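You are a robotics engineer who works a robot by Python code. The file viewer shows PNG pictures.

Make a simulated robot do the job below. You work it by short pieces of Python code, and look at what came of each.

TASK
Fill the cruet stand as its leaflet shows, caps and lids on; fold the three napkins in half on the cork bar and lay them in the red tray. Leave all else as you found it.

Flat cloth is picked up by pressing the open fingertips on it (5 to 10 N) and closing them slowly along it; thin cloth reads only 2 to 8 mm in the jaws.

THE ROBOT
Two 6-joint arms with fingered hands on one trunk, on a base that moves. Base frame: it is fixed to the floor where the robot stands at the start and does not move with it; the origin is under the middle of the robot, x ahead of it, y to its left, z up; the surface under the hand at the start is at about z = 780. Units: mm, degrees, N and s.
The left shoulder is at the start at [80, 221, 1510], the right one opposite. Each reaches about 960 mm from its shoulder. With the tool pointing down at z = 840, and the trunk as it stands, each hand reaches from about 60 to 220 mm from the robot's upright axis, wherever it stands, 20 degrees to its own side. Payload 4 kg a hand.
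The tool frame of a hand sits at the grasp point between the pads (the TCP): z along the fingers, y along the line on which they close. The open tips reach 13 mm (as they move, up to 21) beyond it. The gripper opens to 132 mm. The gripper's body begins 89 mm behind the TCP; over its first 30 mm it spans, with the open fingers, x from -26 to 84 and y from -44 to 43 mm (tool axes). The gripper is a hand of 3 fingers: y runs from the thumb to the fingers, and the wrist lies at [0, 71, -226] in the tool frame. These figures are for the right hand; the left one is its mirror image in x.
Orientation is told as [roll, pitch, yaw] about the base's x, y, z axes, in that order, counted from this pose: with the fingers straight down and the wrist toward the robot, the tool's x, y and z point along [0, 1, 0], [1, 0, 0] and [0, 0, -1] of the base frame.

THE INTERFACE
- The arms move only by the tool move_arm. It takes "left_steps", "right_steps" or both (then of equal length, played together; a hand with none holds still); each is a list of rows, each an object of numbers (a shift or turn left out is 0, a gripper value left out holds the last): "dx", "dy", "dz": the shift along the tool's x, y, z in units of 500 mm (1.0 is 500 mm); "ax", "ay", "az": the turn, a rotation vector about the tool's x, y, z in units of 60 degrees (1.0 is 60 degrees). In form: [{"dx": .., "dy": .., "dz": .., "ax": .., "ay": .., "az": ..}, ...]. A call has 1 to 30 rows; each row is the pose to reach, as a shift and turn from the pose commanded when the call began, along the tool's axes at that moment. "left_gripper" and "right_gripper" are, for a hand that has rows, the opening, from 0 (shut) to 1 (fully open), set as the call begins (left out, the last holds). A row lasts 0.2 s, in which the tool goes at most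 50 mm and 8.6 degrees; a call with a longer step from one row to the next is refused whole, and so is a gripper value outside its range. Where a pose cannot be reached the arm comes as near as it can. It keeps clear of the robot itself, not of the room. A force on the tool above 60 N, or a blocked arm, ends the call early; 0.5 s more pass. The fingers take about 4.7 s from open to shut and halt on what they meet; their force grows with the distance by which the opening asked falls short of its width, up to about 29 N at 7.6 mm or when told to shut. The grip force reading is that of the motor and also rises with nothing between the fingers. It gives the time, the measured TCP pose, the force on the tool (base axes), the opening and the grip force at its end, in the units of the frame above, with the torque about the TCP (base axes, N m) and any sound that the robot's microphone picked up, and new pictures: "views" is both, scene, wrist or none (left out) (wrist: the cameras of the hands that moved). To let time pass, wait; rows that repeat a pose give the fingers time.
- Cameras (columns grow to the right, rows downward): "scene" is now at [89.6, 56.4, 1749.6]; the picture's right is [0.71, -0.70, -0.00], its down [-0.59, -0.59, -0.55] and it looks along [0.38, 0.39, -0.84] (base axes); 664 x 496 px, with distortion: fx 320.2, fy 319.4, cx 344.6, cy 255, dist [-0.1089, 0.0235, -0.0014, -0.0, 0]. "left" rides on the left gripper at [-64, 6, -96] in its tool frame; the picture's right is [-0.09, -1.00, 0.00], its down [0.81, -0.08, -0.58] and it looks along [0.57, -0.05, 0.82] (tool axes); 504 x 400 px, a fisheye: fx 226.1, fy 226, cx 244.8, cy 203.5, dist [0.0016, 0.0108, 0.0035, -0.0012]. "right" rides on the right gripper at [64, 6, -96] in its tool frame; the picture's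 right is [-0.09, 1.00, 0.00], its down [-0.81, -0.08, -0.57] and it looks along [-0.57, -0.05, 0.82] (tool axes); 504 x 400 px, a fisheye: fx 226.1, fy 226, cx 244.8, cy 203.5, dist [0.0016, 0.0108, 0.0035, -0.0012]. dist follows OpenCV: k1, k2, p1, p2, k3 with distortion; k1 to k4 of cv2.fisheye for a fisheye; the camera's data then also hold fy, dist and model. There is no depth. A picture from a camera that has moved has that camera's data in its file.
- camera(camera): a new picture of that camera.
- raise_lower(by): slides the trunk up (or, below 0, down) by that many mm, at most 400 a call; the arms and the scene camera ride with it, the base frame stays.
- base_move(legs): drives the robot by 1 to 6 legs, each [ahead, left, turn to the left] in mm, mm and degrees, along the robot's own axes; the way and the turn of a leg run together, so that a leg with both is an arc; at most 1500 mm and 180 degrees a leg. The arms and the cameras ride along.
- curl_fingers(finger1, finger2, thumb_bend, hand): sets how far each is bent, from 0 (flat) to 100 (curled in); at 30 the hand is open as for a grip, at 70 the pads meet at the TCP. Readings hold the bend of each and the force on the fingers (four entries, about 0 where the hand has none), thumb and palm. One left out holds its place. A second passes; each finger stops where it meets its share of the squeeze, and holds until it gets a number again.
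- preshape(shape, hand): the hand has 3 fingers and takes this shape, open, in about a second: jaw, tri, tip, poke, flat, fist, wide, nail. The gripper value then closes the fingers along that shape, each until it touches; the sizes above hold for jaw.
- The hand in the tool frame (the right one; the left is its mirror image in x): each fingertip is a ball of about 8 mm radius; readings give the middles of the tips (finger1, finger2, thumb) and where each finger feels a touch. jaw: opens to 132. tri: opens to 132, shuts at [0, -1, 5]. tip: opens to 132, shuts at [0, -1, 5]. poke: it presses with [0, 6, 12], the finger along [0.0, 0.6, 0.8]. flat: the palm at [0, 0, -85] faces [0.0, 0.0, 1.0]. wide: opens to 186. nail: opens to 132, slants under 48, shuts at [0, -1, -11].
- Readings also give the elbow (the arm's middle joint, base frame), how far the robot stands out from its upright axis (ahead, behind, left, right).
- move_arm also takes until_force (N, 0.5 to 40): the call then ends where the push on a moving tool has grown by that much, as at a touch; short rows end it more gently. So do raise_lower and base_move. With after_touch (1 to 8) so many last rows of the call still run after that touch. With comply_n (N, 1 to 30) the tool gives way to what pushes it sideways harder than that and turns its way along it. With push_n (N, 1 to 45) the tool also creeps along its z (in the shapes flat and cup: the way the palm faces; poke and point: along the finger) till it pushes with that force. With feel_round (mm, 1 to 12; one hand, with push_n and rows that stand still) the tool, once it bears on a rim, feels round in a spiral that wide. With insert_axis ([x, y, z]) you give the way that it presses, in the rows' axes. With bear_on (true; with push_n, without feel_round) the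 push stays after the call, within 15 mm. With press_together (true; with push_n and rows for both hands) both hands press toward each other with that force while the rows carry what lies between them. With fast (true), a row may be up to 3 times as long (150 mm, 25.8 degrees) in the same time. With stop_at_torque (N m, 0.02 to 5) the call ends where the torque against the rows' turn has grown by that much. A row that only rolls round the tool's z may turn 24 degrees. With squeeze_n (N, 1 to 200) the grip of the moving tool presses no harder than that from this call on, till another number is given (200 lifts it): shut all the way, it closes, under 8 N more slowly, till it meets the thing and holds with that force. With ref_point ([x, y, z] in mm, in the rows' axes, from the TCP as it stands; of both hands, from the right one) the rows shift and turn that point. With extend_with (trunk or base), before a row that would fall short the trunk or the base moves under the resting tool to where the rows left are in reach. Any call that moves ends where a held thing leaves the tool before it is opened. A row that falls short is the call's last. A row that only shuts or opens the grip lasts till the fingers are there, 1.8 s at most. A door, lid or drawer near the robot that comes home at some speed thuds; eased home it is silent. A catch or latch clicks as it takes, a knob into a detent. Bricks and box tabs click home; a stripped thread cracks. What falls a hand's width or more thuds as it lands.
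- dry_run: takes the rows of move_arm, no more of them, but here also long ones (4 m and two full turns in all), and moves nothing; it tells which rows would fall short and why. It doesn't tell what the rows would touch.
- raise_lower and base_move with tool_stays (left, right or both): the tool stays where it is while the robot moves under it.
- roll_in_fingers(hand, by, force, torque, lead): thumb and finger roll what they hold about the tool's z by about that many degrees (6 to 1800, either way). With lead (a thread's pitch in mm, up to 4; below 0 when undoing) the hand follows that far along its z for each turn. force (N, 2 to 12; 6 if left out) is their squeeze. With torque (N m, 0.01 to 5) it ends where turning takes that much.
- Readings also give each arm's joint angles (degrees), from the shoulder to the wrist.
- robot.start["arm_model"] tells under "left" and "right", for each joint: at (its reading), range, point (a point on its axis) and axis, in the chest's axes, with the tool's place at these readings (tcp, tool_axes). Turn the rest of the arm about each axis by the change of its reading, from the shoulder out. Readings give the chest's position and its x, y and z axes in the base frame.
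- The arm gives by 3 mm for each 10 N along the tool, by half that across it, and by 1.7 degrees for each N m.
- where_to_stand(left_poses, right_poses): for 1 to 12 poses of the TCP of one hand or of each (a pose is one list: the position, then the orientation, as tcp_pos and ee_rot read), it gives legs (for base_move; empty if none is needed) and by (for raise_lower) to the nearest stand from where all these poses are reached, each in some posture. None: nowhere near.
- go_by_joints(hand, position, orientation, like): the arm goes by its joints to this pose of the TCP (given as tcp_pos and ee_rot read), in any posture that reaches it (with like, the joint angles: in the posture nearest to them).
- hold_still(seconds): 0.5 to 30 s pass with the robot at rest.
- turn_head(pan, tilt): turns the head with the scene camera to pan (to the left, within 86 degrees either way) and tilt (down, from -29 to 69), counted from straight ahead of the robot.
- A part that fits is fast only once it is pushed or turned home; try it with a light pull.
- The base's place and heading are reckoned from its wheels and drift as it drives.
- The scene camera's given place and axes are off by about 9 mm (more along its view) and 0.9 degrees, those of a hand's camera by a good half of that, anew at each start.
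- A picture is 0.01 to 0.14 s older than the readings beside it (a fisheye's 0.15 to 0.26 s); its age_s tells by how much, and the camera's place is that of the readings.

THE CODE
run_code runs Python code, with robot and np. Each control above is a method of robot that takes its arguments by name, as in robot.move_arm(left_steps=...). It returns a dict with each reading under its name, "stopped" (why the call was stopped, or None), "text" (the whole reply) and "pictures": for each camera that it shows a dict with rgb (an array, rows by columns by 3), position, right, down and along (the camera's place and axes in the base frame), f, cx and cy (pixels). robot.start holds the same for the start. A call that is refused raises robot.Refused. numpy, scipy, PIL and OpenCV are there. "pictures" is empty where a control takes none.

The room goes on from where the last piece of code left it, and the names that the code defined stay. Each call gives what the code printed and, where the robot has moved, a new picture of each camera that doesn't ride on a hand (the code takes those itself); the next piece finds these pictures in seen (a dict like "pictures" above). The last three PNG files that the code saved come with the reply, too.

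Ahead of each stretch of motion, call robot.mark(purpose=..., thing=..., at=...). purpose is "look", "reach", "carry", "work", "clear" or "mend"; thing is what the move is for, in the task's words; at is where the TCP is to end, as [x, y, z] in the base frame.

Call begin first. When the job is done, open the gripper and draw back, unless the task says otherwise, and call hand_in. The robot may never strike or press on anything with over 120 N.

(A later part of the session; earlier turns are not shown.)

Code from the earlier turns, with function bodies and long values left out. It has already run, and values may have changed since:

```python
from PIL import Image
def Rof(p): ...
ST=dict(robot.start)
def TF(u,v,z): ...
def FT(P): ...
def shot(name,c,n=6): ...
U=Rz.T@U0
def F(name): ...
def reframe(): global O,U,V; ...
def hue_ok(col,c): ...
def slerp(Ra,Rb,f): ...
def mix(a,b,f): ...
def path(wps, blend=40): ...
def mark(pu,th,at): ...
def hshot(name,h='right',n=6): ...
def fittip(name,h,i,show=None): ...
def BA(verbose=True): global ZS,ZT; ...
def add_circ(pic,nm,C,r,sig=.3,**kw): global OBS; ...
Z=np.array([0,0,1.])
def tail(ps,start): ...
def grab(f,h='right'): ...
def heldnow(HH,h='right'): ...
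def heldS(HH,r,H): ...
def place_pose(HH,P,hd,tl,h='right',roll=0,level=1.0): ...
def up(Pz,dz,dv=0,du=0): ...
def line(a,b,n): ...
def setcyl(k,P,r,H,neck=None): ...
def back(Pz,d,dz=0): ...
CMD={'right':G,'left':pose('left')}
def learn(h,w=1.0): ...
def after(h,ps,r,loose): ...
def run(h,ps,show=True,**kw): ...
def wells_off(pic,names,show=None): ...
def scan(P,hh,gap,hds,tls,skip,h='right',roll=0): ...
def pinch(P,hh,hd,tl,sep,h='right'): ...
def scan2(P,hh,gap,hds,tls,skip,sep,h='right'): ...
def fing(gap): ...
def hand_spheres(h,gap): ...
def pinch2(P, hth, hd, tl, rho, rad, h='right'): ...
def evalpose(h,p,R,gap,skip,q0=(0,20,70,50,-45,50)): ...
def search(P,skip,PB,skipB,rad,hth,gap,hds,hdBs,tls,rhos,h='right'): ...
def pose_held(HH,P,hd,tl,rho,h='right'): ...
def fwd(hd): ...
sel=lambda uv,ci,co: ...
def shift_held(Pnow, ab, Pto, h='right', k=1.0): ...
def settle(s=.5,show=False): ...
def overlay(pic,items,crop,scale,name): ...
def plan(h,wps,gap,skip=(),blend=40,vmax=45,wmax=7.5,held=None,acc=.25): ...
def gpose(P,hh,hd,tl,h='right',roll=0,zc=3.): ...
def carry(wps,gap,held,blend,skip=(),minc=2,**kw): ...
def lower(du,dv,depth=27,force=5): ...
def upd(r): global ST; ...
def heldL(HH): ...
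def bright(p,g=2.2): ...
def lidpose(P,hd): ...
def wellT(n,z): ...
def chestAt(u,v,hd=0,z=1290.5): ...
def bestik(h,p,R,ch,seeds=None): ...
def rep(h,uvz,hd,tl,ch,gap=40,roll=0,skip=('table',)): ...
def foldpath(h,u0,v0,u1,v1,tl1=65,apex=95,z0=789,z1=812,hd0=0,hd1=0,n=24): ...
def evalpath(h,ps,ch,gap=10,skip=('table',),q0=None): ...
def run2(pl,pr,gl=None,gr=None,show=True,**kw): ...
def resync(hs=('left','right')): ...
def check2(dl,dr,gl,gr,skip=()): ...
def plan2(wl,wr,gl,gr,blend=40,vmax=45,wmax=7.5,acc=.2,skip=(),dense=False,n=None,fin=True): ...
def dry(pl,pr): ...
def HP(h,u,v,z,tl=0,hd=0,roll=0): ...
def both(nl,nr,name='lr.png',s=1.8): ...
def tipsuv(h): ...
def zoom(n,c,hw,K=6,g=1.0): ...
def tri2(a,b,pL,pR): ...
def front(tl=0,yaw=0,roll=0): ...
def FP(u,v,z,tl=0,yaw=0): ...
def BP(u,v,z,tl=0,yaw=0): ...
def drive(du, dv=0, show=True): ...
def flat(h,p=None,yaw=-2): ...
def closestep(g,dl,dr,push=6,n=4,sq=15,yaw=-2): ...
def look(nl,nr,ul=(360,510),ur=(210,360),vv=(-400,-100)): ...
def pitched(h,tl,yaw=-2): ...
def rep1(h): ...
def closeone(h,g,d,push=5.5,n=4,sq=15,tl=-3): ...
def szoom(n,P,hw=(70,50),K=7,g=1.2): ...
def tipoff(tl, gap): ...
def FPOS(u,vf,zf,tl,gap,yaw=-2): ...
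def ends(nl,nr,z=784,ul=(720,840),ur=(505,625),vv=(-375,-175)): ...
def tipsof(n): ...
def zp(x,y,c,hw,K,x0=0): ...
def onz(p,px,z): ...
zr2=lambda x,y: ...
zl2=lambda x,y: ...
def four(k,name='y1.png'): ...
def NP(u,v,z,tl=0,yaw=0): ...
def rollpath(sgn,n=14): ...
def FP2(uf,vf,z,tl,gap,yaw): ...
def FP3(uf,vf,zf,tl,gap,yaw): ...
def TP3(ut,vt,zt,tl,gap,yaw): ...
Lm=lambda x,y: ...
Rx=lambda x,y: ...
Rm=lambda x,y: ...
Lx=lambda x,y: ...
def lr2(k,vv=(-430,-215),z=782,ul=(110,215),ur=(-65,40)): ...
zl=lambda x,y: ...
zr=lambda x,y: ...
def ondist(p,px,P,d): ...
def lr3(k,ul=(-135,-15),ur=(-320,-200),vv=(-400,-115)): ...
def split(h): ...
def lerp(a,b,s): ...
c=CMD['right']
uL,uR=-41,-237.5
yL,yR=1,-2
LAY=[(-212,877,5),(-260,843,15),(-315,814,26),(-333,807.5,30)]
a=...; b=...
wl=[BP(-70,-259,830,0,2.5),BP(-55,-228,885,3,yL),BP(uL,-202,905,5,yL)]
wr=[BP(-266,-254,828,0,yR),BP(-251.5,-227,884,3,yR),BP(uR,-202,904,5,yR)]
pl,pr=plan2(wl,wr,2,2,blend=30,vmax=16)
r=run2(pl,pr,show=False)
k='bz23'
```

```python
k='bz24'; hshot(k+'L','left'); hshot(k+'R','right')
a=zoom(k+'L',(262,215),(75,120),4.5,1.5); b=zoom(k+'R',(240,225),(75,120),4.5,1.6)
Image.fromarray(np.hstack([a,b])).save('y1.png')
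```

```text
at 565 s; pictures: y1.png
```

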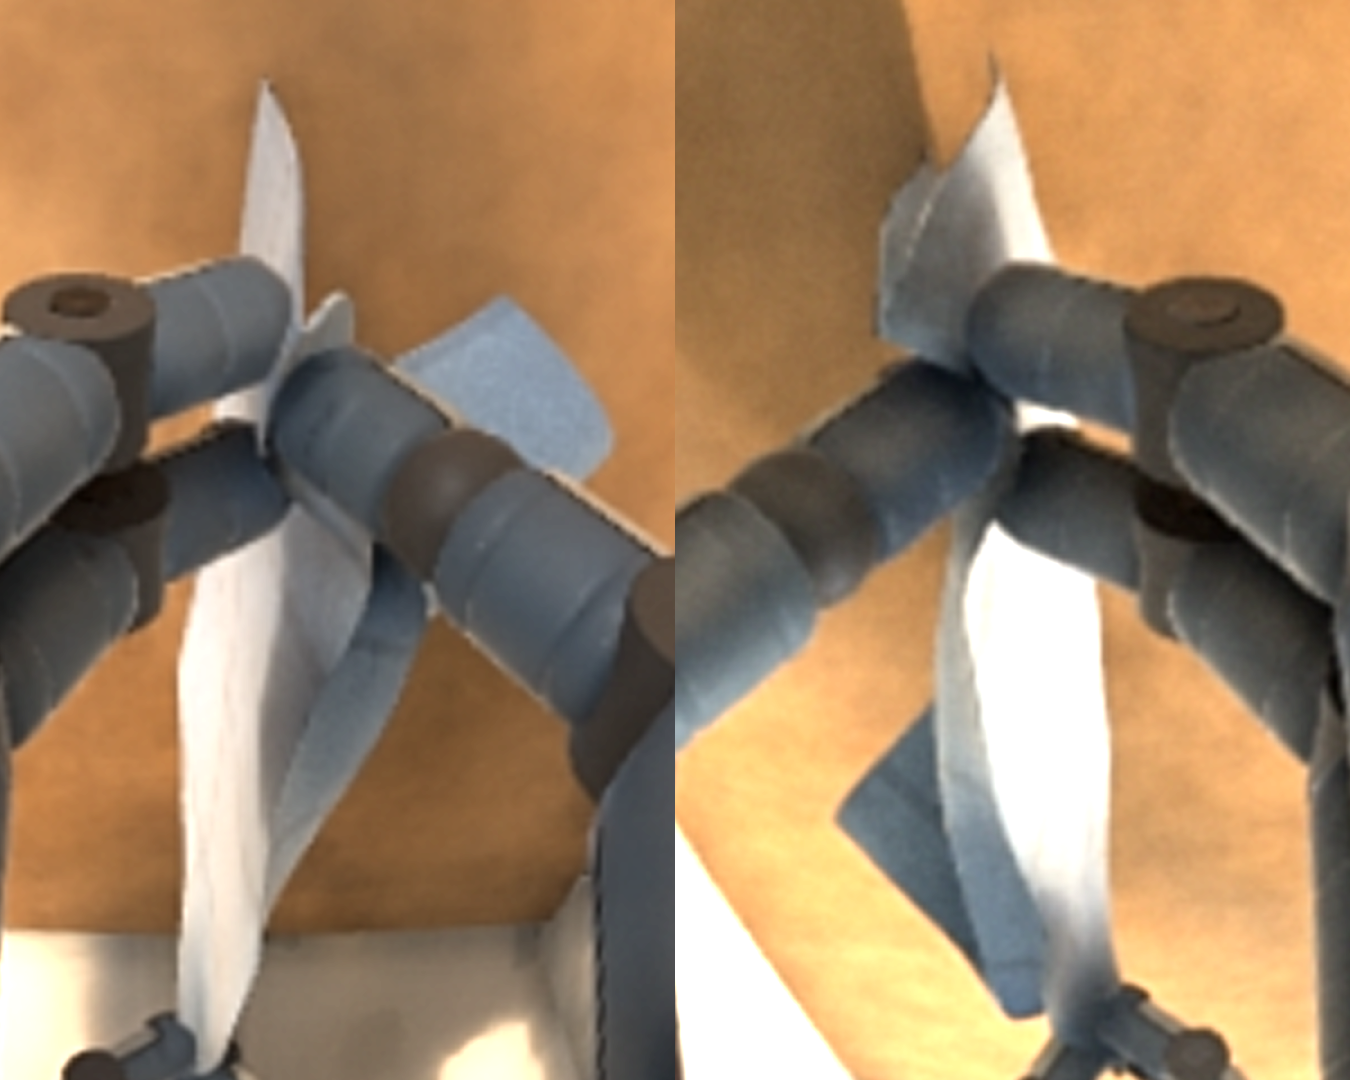

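```python
pL,pR=F(k+'L'),F(k+'R')
ZL=lambda x,y: zp(x,y,(262,215),(75,120),4.5); ZR=lambda x,y: zp(x,y,(240,225),(75,120),4.5,675)
for a,b in [((612,440),(838,820)),((500,297),(935,705)),((430,610),(990,1015)),((265,80),(1105,700))]:
    print(tri2(ZL(*a),ZR(*b),pL,pR))
```

```text
(array([ -71. , -124.2,  848. ]), 1.5)
(array([ -63.2, -140. ,  800. ]), 5.5)
(array([ -68.4, -174.3,  902.9]), 0.4)
(array([ -27.2, -192.6,  767.3]), 2.1)
at 565 s; pictures: none, as the robot has not moved
```

```python
k='bz25'; hshot(k+'L','left',12); hshot(k+'R','right',12)
a=zoom(k+'L',(280,215),(55,70),7,1.6); b=zoom(k+'R',(228,290),(38.5,49),10,2.2)
Image.fromarray(np.hstack([a,b])).save('y1.png')
for h in('left','right'): print(FT(F(k+h[0].upper())['position']))
```

```text
[  23.4 -219.5 1005.2]
[-302.3 -220.9  999.4]
at 565 s; pictures: y1.png
```

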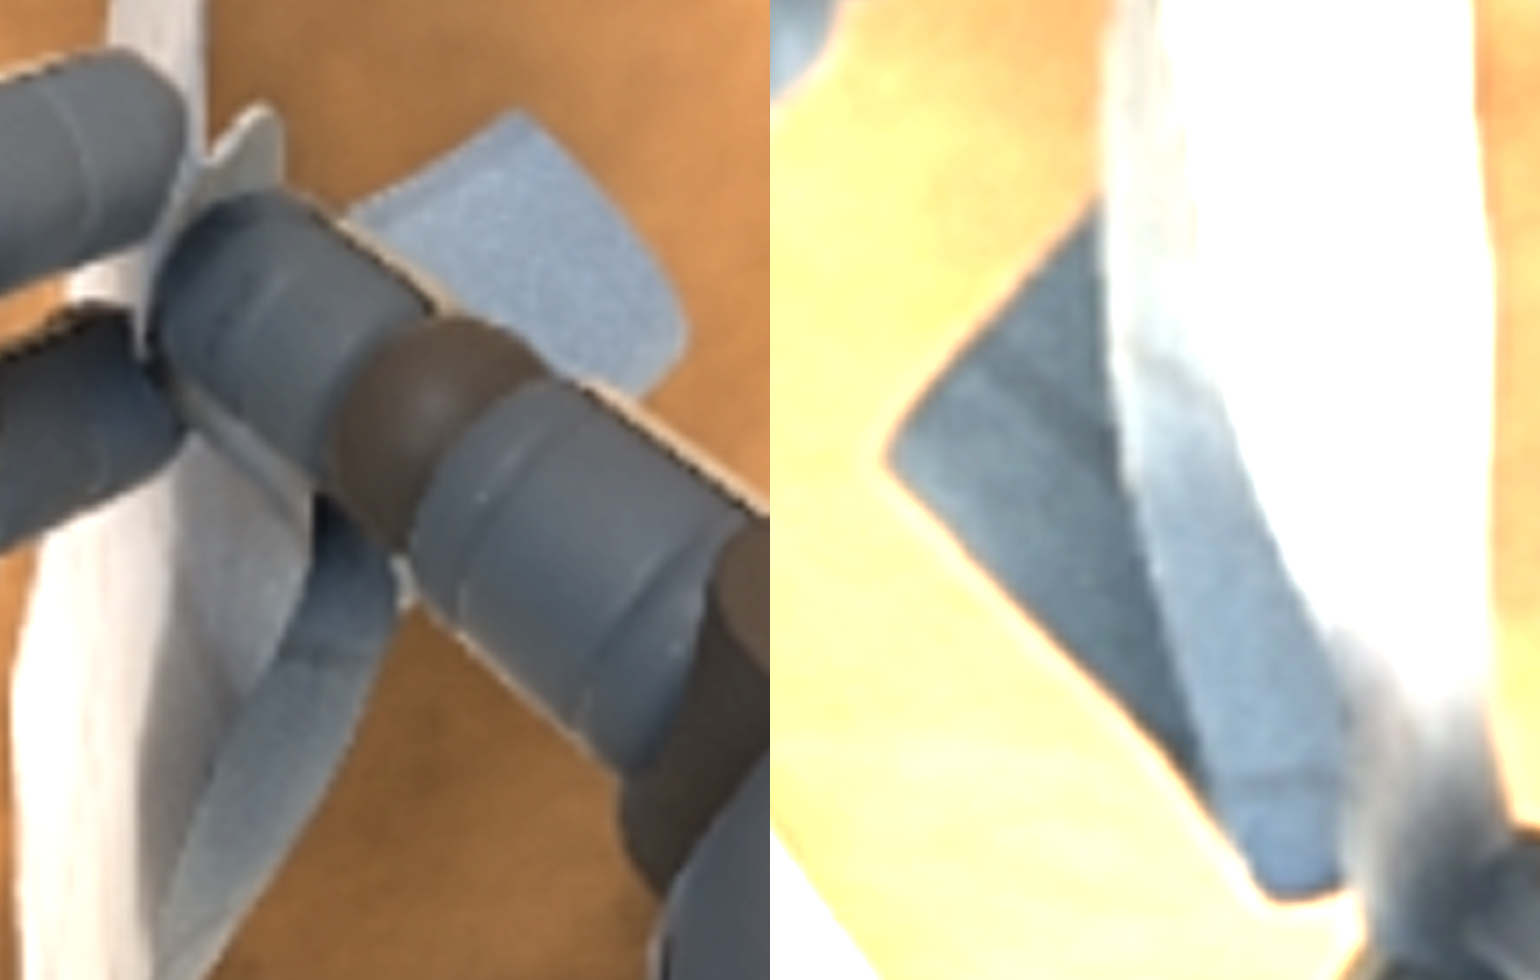

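```python
uL,uR=-38.5,-239; yL,yR=-7,-1
a=BP(uL,-204,903,5,yL); b=BP(uR,-203,902,5,yR)
pl=[lerp(CMD['left'],a,s) for s in(.3,.65,1,1)]; pr=[lerp(CMD['right'],b,s) for s in(.3,.65,1,1)]
check2([CMD['left']]+pl,[CMD['right']]+pr,2,2)
r=run2(pl,pr,show=False); print(r['stopped']); rep1('left'); rep1('right')
k='bz26'; hshot(k+'L','left'); hshot(k+'R','right')
a=zoom(k+'L',(262,215),(75,120),4.5,1.5); b=zoom(k+'R',(240,225),(75,120),4.5,1.6)
Image.fromarray(np.hstack([a,b])).save('y1.png')
```

```text
left 5 rows; ik err 0.0 clear [('table', 110), ('wall', 152), ('side', 276), ('shelf', 322)] q end [-41.0, 34.0, 83.0, -24.0, -79.0, -149.0] min|j6| 79.0 margin 23 max dq 2.0
right 5 rows; ik err 0.0 clear [('side', 46), ('table', 109), ('wall', 152), ('shelf', 546)] q end [18.0, 18.0, 109.0, 12.0, -83.0, 166.0] min|j6| 83.0 margin 5 max dq 0.3
 arm gap 77.1
None
   left [ -38.2 -204.2  902.2] [1.000e-01 5.200e+00 1.634e+02] F [0.5, -2.0, -1.1] M [0.12, 0.02, 0.02] gap 0.0 grip 7.7 [[-208.0, 896.0], [-209.0, 895.0], [-195.0, 898.0]]
   right [-238.5 -202.2  902.2] [1.000e-01 5.100e+00 1.693e+02] F [0.3, 1.2, 0.6] M [-0.04, 0.03, 0.02] gap 5.6 grip 8.2 [[-206.0, 900.0], [-205.0, 898.0], [-192.0, 901.0]]
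at 566 s; pictures: scene, y1.png
```

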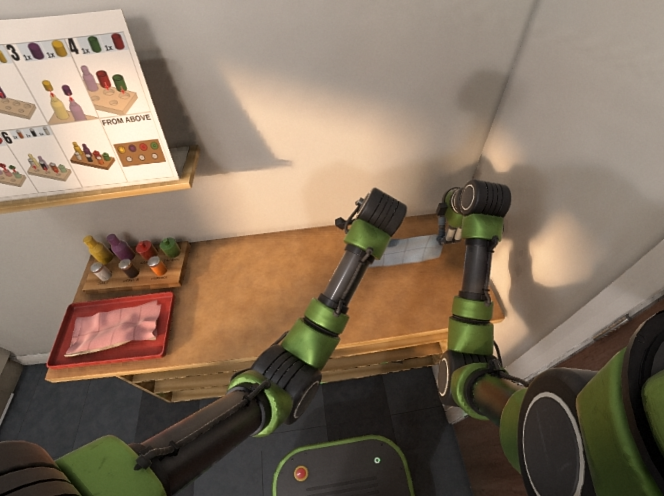

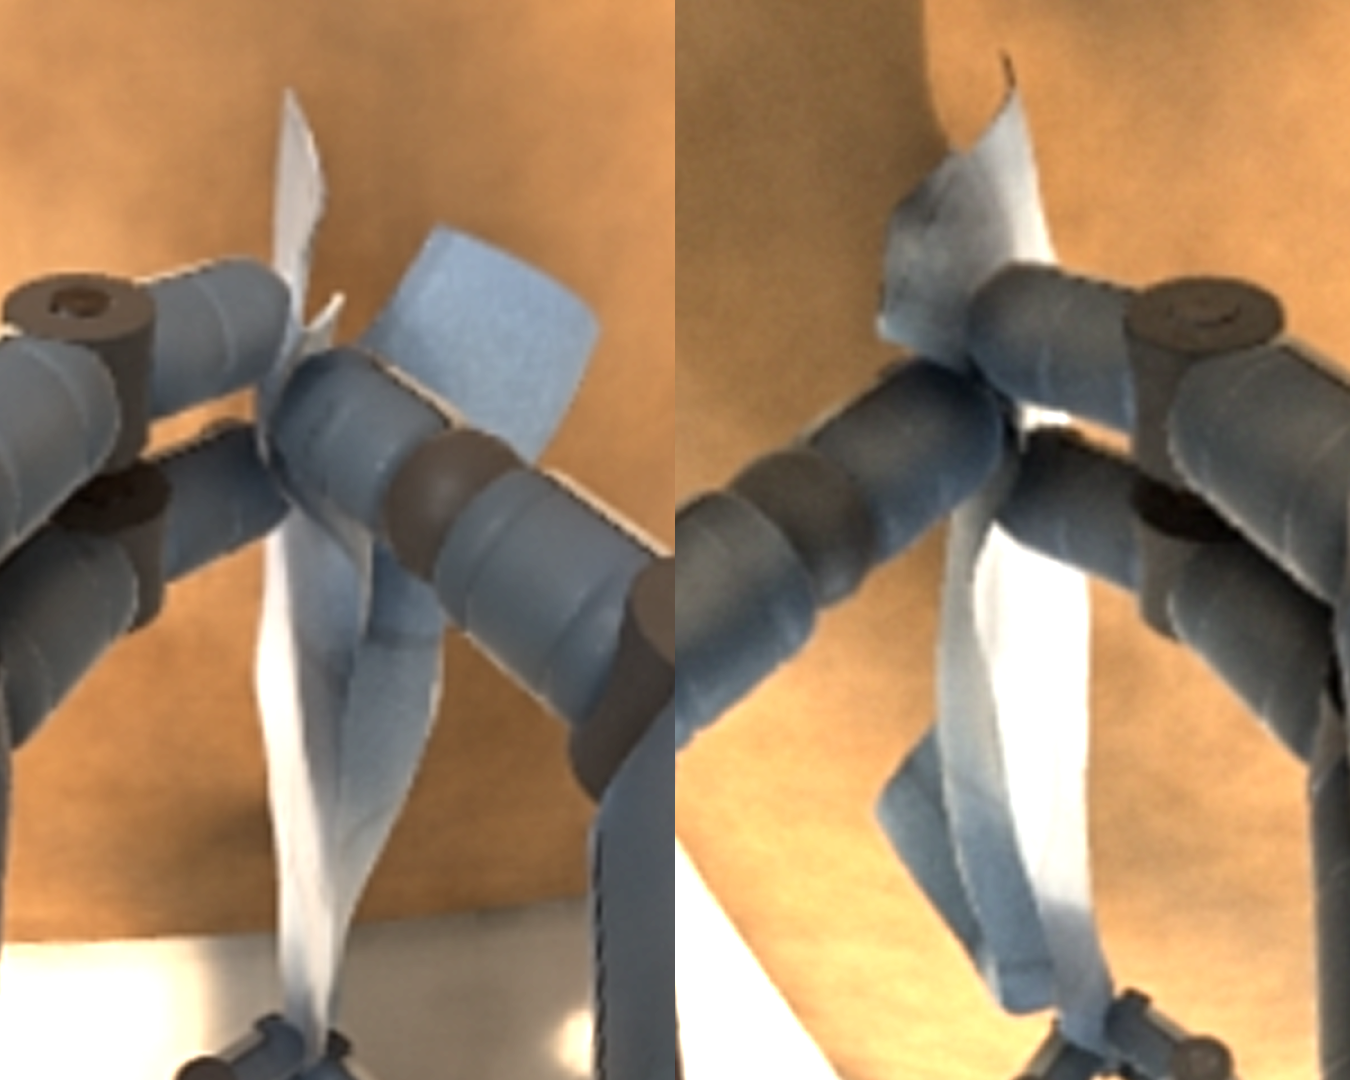

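```python
from scipy.spatial.transform import Rotation as Ro
def rolled(P,deg):
    # tip the fingers toward +u by deg
    ax=np.cross(-Z,U); return (P[0],Ro.from_rotvec(ax/np.linalg.norm(ax)*np.radians(deg)).as_matrix()@P[1])
uL,uR=-36,-239; yL,yR=-9,-1
a=rolled(BP(uL,-204,903,5,yL),6); b=BP(uR,-203,902,5,yR)
print(a[1][:,2]@U)
pl=[lerp(CMD['left'],a,s) for s in(.3,.65,1,1)]; pr=[lerp(CMD['right'],b,s) for s in(.3,.65,1,1)]
check2([CMD['left']]+pl,[CMD['right']]+pr,2,2)
r=run('left',pl,show=False); print(r['stopped']); rep1('left'); rep1('right')
k='bz27'; hshot(k+'L','left'); hshot(k+'R','right')
a=zoom(k+'L',(262,215),(75,120),4.5,1.5); b=zoom(k+'R',(240,225),(75,120),4.5,1.6)
Image.fromarray(np.hstack([a,b])).save('y1.png')
```

```text
0.09083929084901864
left 4 rows; ik err 0.0 clear [('table', 109), ('wall', 155), ('side', 274), ('shelf', 322)] q end [-42.0, 36.0, 80.0, -27.0, -80.0, -152.0] min|j6| 79.0 margin 20 max dq 1.2
right 4 rows; ik err 0.0 clear [('side', 46), ('table', 109), ('wall', 153), ('shelf', 550)] q end [18.0, 19.0, 109.0, 12.0, -84.0, 166.0] min|j6| 84.0 margin 6 max dq 0.0
 arm gap 78.7
None
   left [ -36.5 -203.7  902.9] [ -5.6   4.3 160.9] F [-0.3, -4.0, -0.9] M [0.23, -0.07, 0.06] gap 0.0 grip 8.2 [[-207.0, 898.0], [-209.0, 895.0], [-195.0, 899.0]]
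   right [-237.7 -203.   901.8] [  0.    5.1 169.3] F [0.7, 2.6, 0.1] M [-0.04, 0.04, 0.02] gap 5.2 grip 8.0 [[-207.0, 900.0], [-206.0, 898.0], [-193.0, 901.0]]
at 568 s; pictures: scene, y1.png
```

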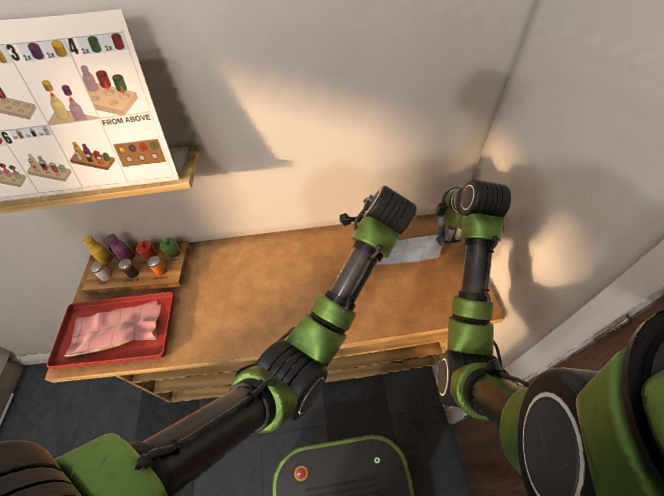

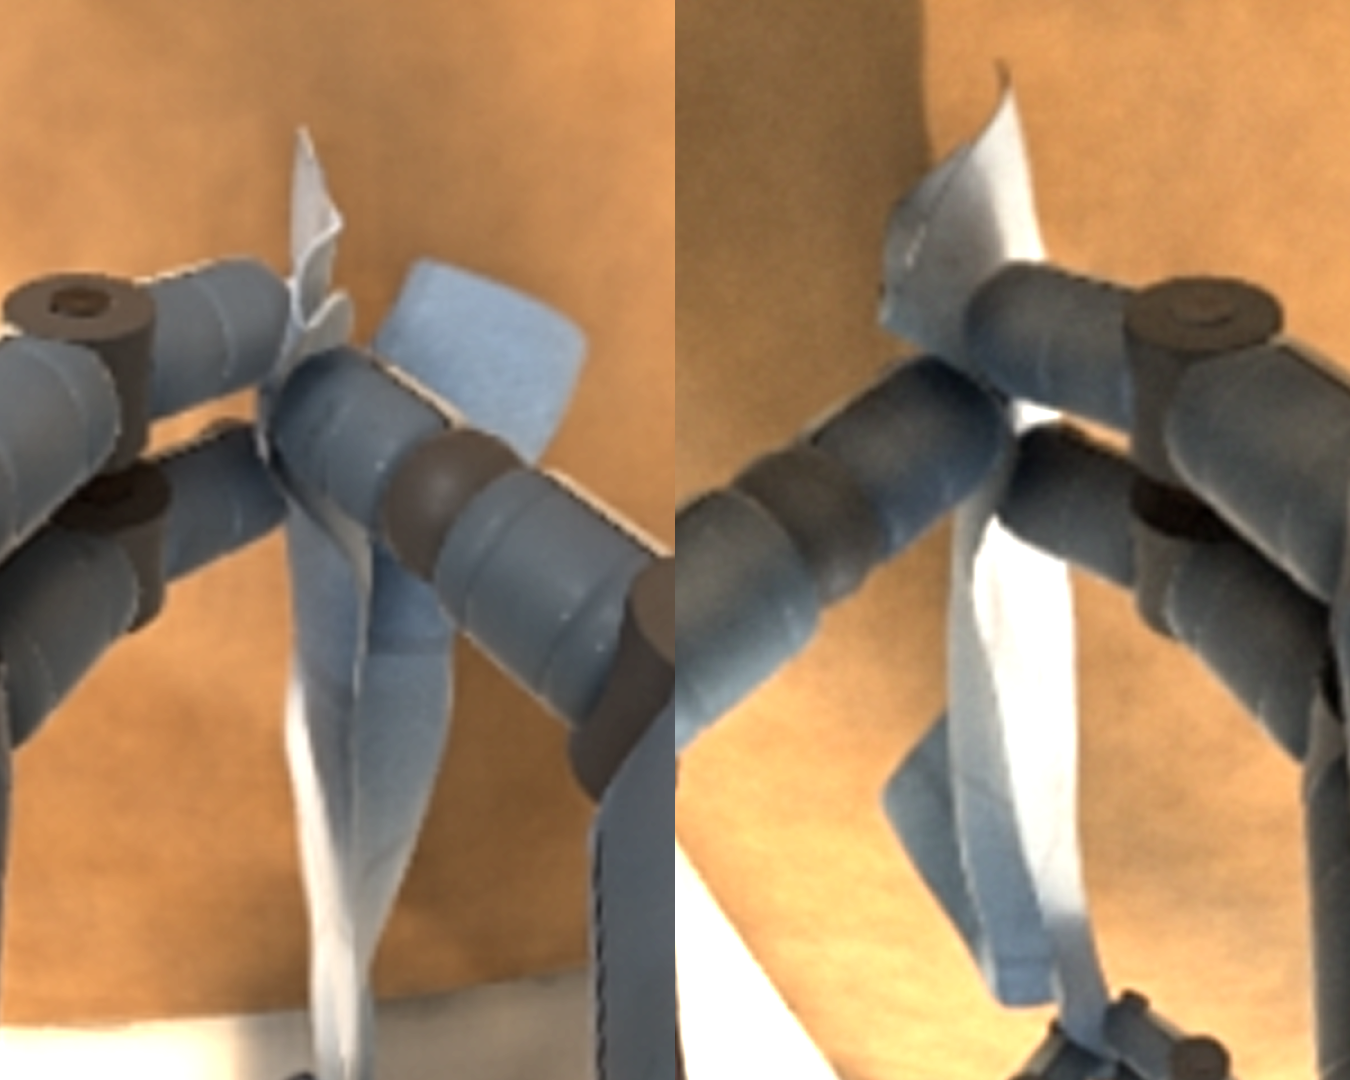

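```python
uR=-239; yR=-2
wl=[rolled(BP(-37,-213,877,7,-8),5),rolled(BP(-38,-260,843,15,-6),3),rolled(BP(-38.5,-315,814,26,-4),1),BP(-38.5,-333,808,30,-3)]
wr=[BP(uR,-212,876,7,-1),BP(uR,-260,842,15,yR),BP(uR,-315,813,26,yR),BP(uR,-333,807,30,yR)]
pl,pr=plan2(wl,wr,2,2,blend=25,vmax=15,wmax=4)
print([round(np.linalg.norm(a[0]-b[0]),1) for a,b in zip(pl,pr)])
mark('work','blue napkin',wl[-1][0])
r=run2(pl,pr,show=False); print(r['stopped']); rep1('left'); rep1('right')
k='bz28'; hshot(k+'L','left'); hshot(k+'R','right'); both(k+'L',k+'R'); lr3(k,ul=(-115,5),ur=(-290,-170))
shot(k+'S','scene',6); Image.fromarray(szoom(k+'S',TF(-140,-260,790),(80,60),8,1.3)).save('s.png')
```

```text
left 20 rows; ik err 0.0 clear [('table', 12), ('wall', 155), ('side', 274), ('shelf', 328)] q end [-60.0, 8.0, 96.0, -60.0, -67.0, -116.0] min|j6| 66.0 margin 20 max dq 3.2
right 20 rows; ik err 0.0 clear [('table', 11), ('side', 46), ('wall', 153), ('shelf', 550)] q end [32.0, -19.0, 123.0, 42.0, -46.0, 136.0] min|j6| 46.0 margin 6 max dq 4.4
 arm gap 77.9
 rows 15
[np.float64(202.8), np.float64(202.4), np.float64(202.0), np.float64(201.7), np.float64(201.4), np.float64(201.2), np.float64(201.0), np.float64(200.8), np.float64(200.7), np.float64(200.6), np.float64(200.5), np.float64(200.5), np.float64(200.5), np.float64(200.5), np.float64(200.5)]
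None
   left [ -38.3 -332.2  807. ] [  0.3  30.2 167.4] F [2.0, -4.2, -1.0] M [0.34, 0.09, 0.22] gap 0.0 grip 8.0 [[-334.0, 799.0], [-333.0, 799.0], [-322.0, 807.0]]
   right [-238.6 -332.2  807. ] [  0.4  30.2 168.6] F [0.1, -0.3, -0.8] M [0.17, -0.13, 0.15] gap 3.6 grip 8.3 [[-334.0, 801.0], [-332.0, 802.0], [-322.0, 810.0]]
at 572 s; pictures: scene, lr.png, o1.png, s.png
```

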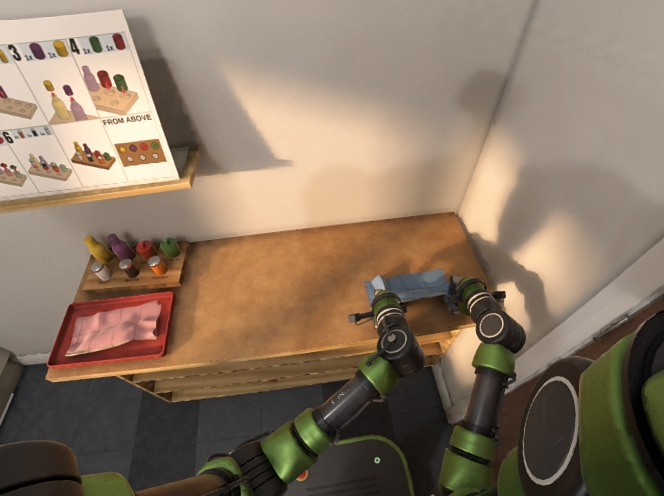

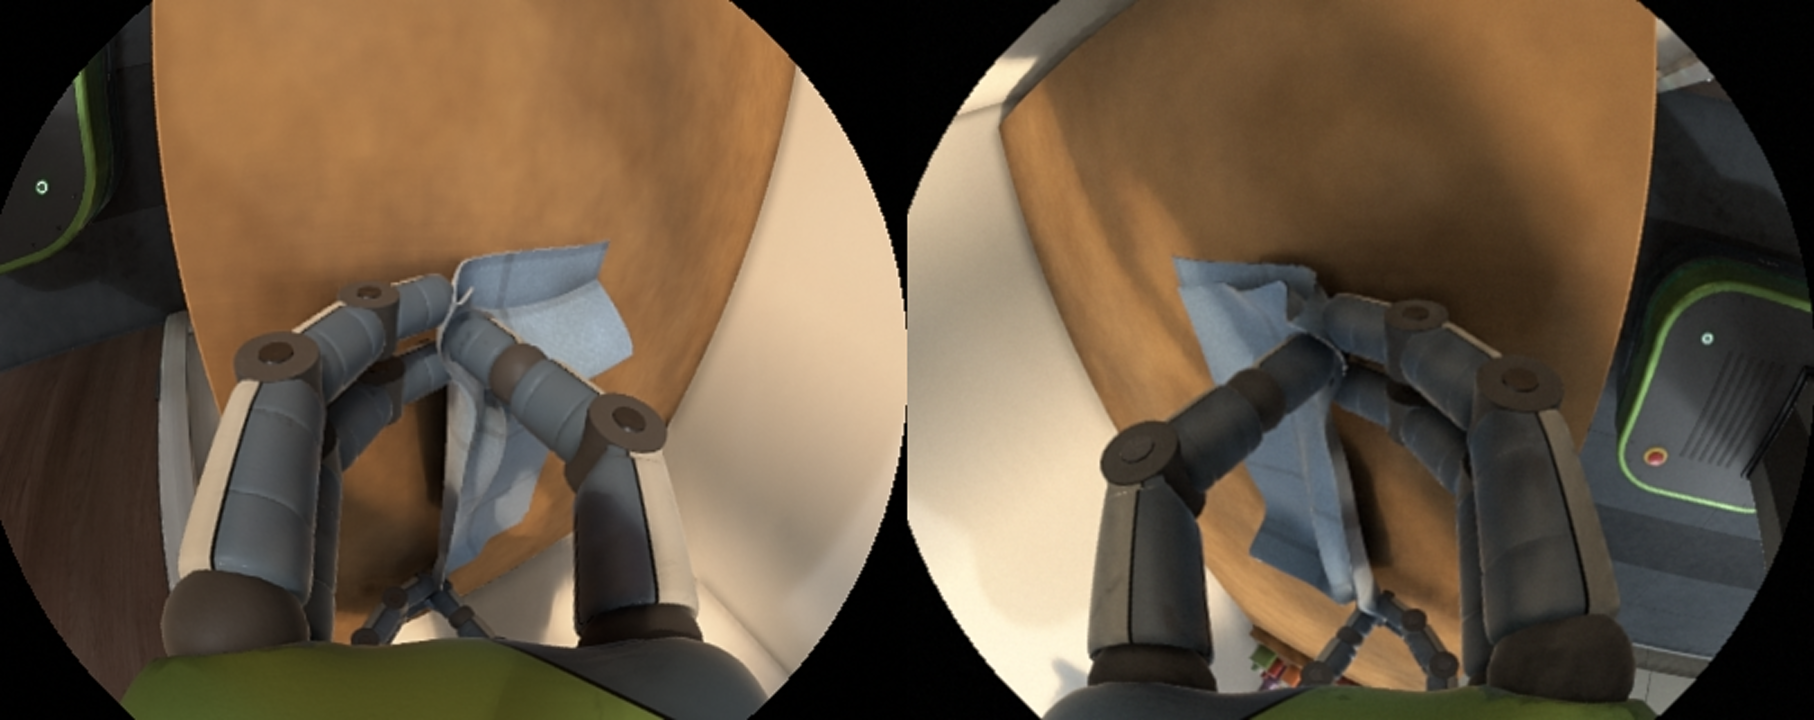

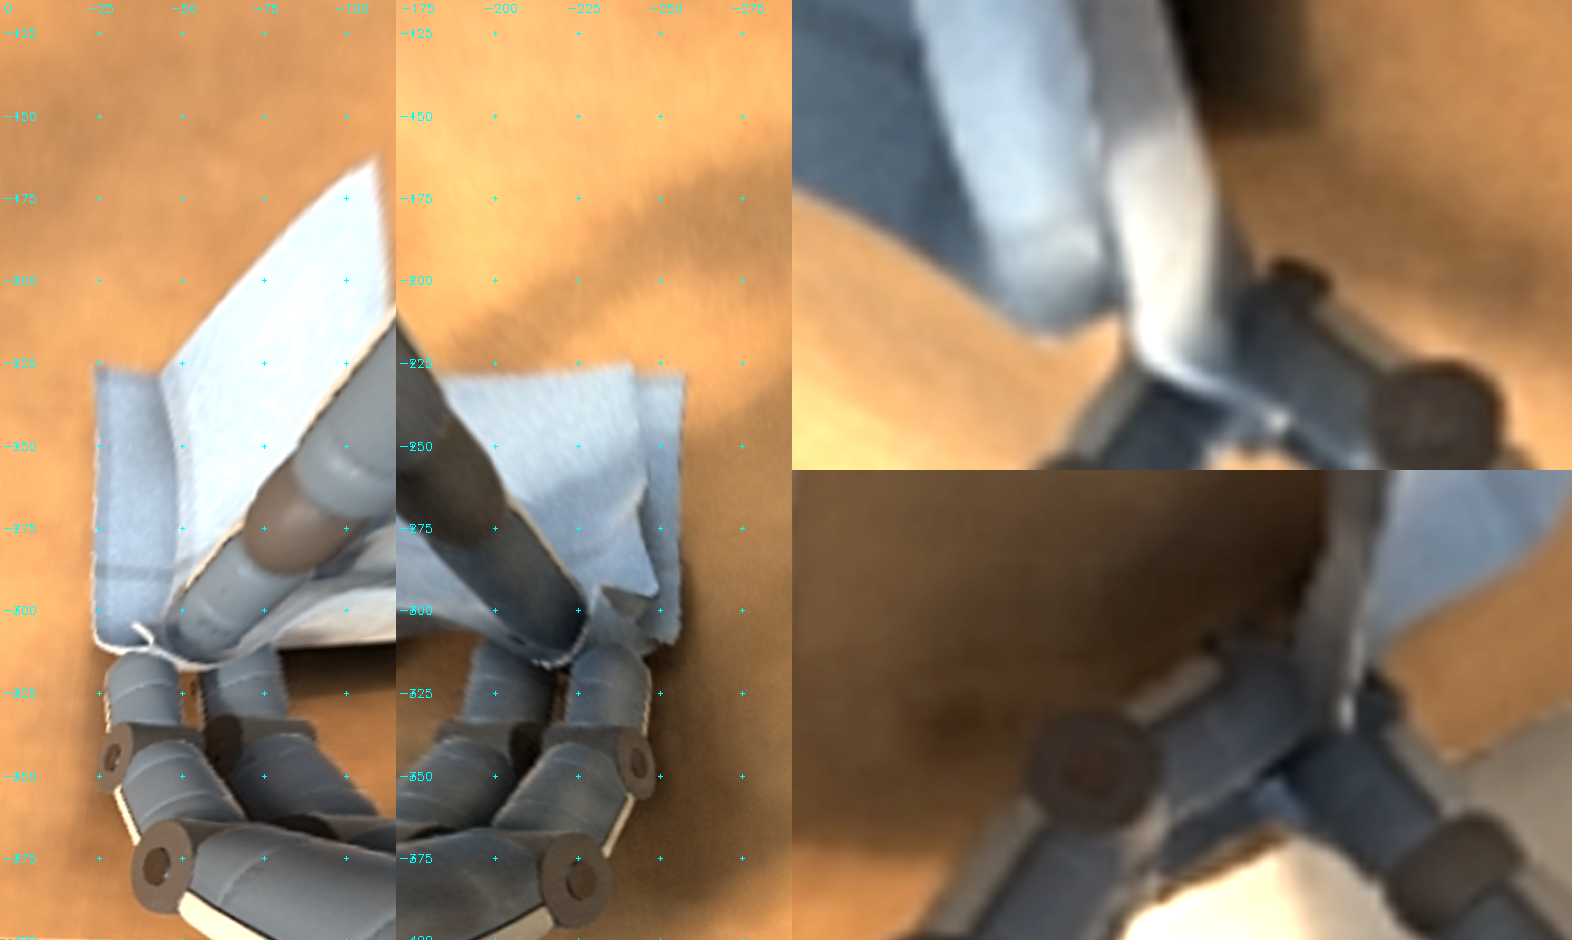

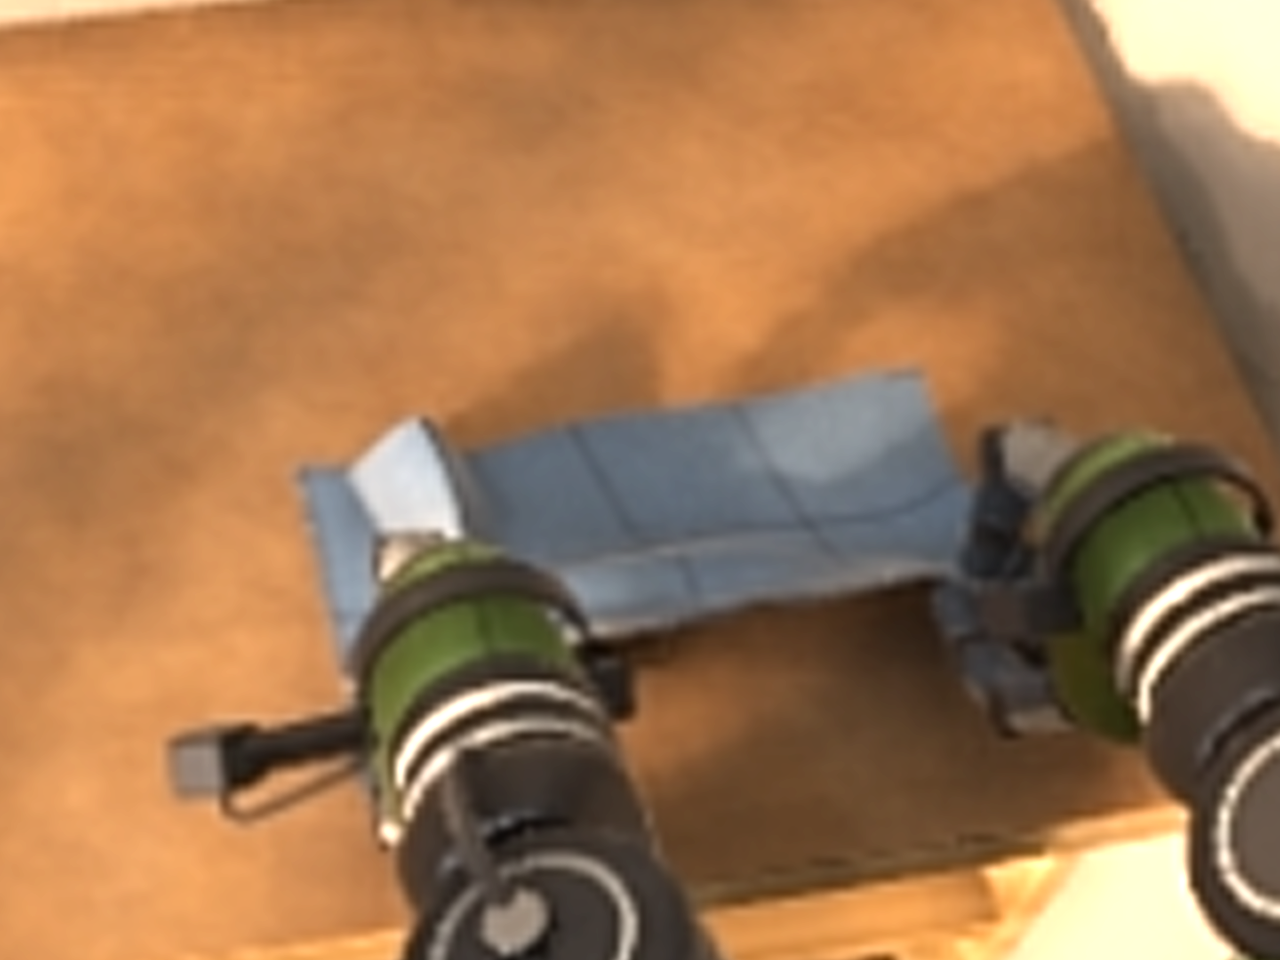

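```python
mark('clear','blue napkin',TF(-39,-337,826))
pl=[BP(-39.5,-330,806,27,-2.5),BP(-40.5,-327,804.5,24,-2)]; pr=[BP(-238.5,-330,805,27,-2),BP(-238,-327,803.5,24,-2)]
r=run2(pl,pr,show=False); print(r['stopped'])
rows=[(-327,805,24),(-327,805.5,24),(-327.5,806.5,24),(-329,810,24),(-331.5,816,24),(-334,822,24),(-335,825,24)]
pl=[BP(-40.5,v,z,t,-2) for v,z,t in rows]; pr=[BP(-238,v,z-1,t,-2) for v,z,t in rows]
r=run2(pl,pr,gl=26,gr=26,show=False); print(r['stopped']); rep1('left'); rep1('right')
k='bz29'; hshot(k+'L','left'); hshot(k+'R','right'); both(k+'L',k+'R'); lr3(k,ul=(-115,5),ur=(-290,-170))
shot(k+'S','scene',6); Image.fromarray(szoom(k+'S',TF(-140,-260,790),(80,60),8,1.3)).save('s.png')
```

```text
None
None
   left [ -40.1 -335.   824.4] [1.000e-01 2.420e+01 1.683e+02] F [1.0, -1.9, -1.4] M [0.25, -0.05, 0.14] gap 25.3 grip 0.0 [[-352.0, 812.0], [-352.0, 811.0], [-314.0, 830.0]]
   right [-237.8 -334.9  823.5] [1.000e-01 2.410e+01 1.685e+02] F [-0.8, -0.9, -1.0] M [0.07, -0.19, 0.07] gap 25.8 grip 0.0 [[-352.0, 810.0], [-352.0, 810.0], [-313.0, 829.0]]
at 575 s; pictures: scene, lr.png, o1.png, s.png
```

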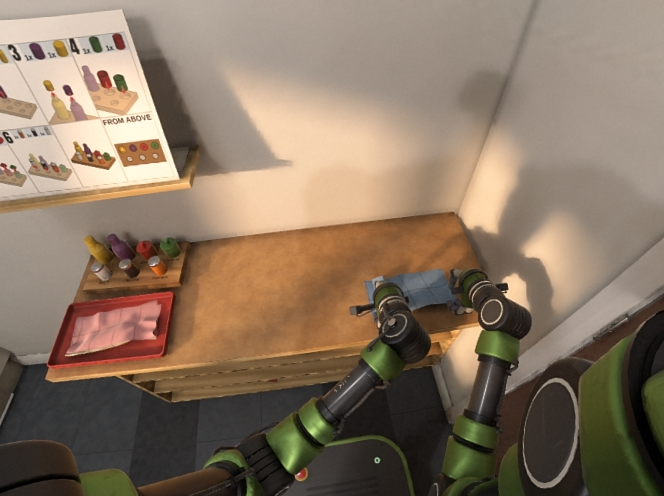

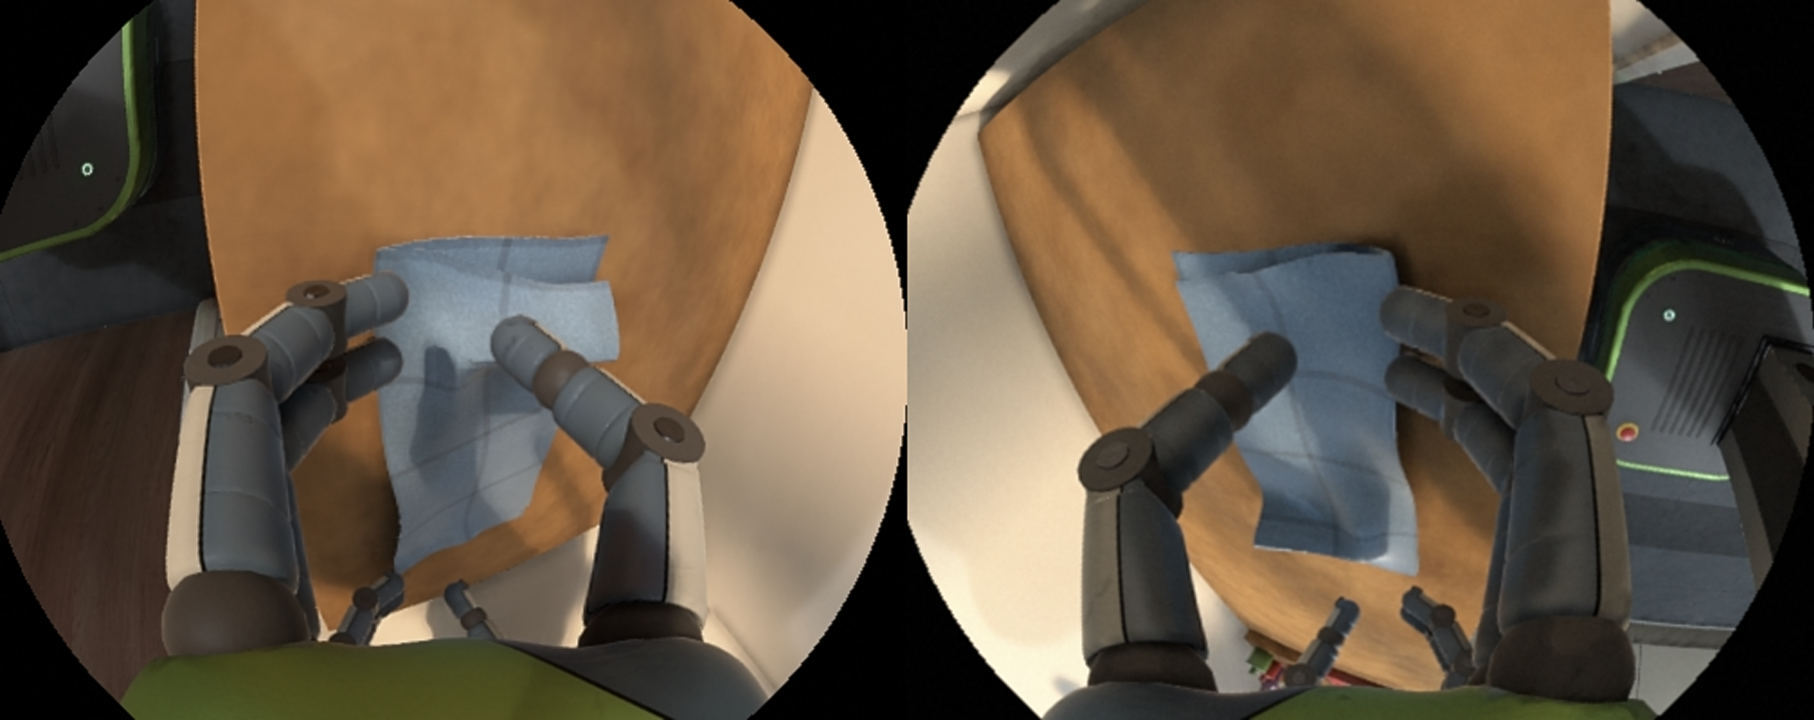

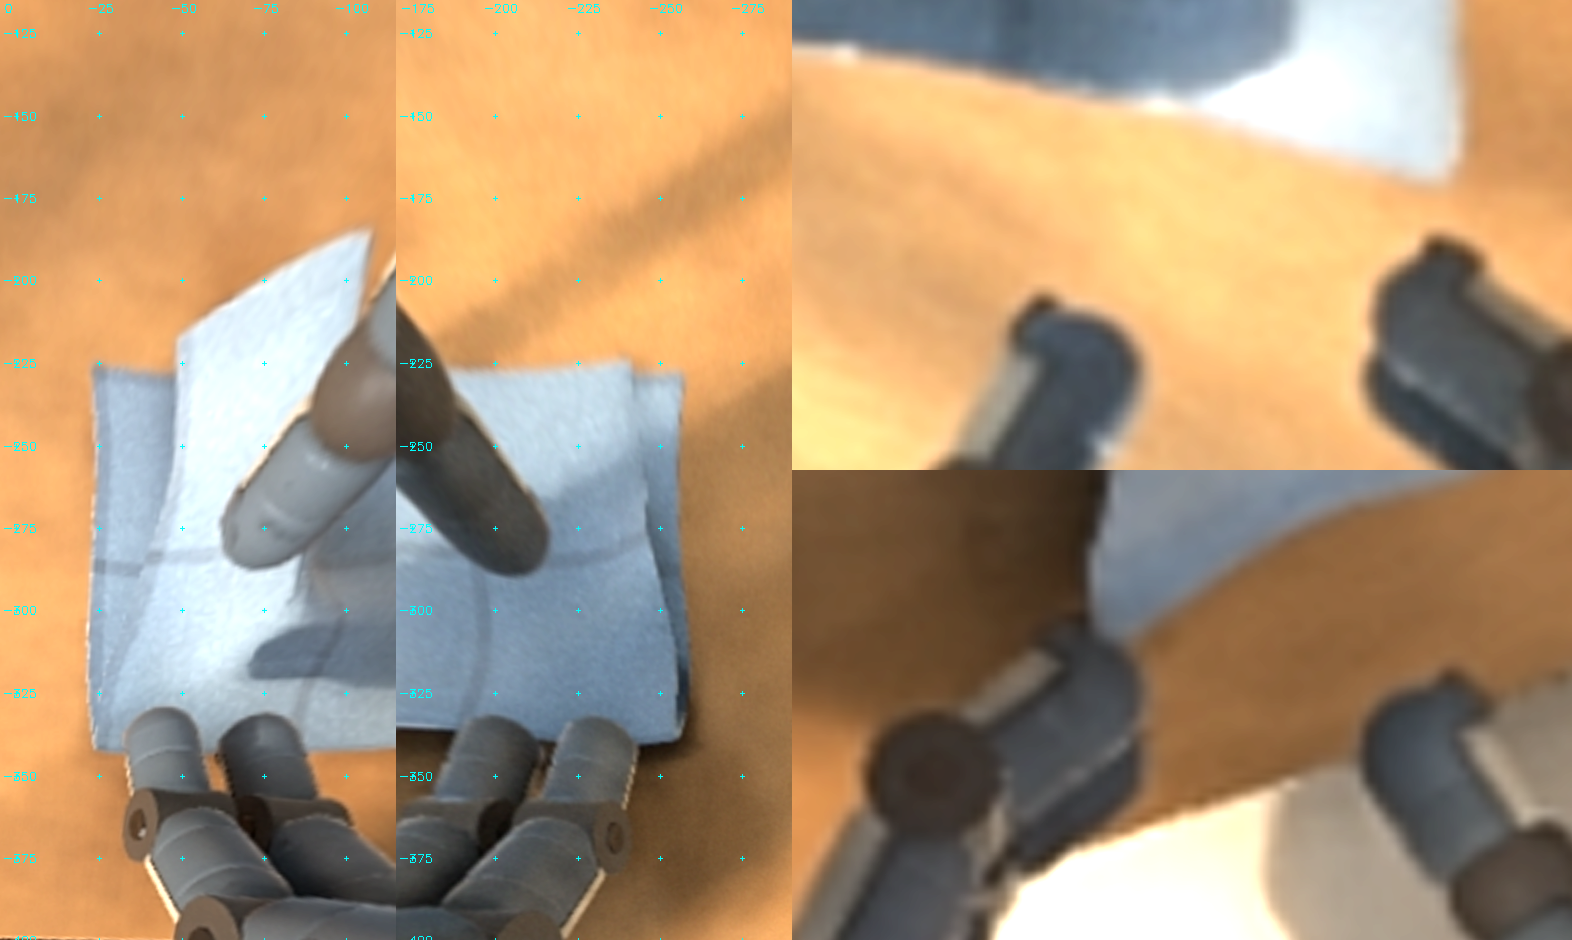

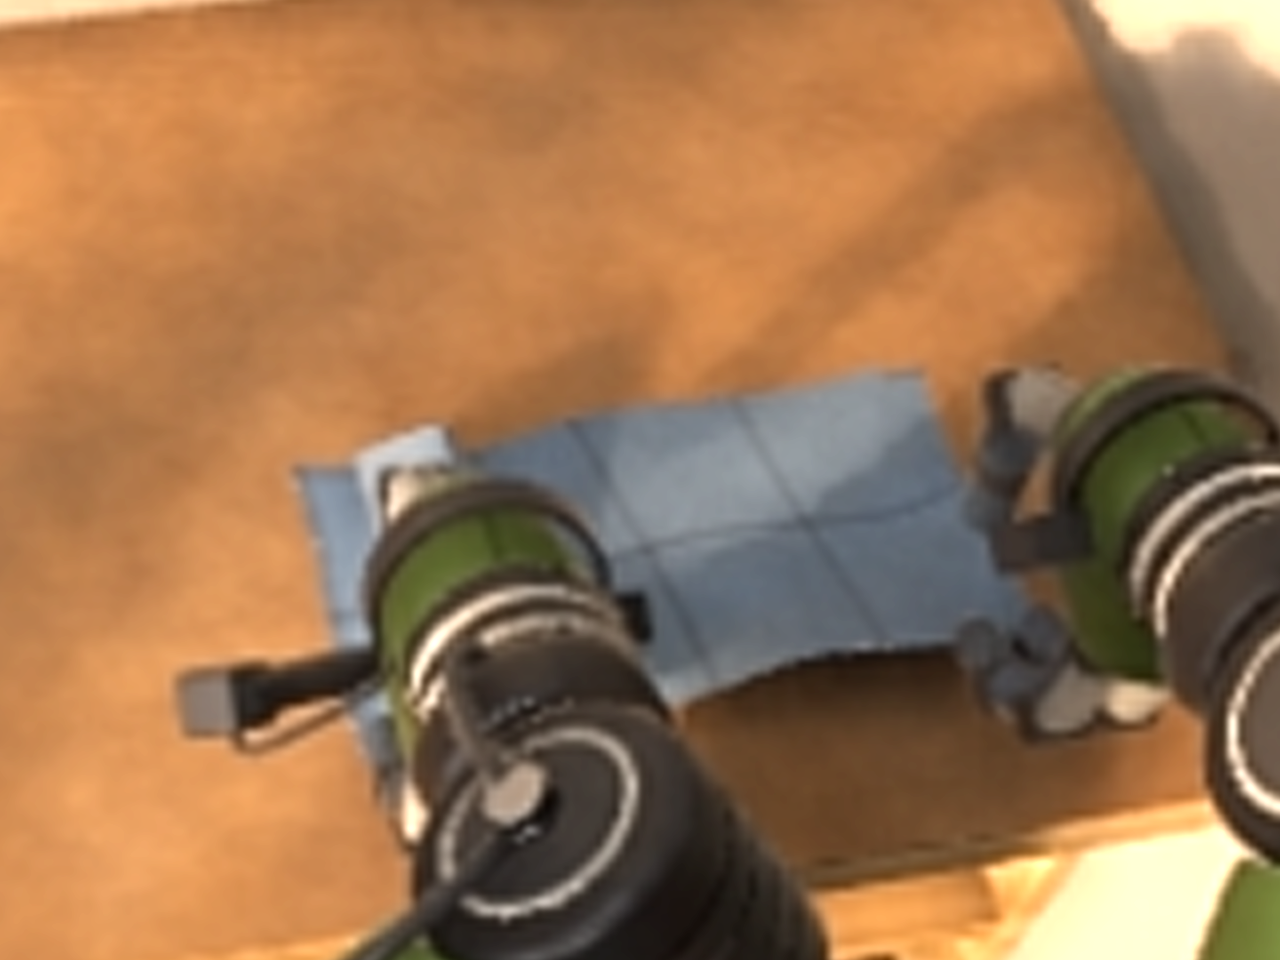

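```python
k='bz29'
a=zoom(k+'R',(245,190),(55,70),7,1.8); b=zoom(k+'L',(245,280),(55,70),7,1.6)
Image.fromarray(np.hstack([a,b])).save('y1.png')
a=zoom(k+'L',(275,180),(77,60),5,1.6); b=zoom(k+'R',(240,280),(55,42.86),7,1.7)
Image.fromarray(np.hstack([a[:600],b[:600]])).save('y2.png')
```

```text
at 575 s; pictures: y1.png, y2.png
```

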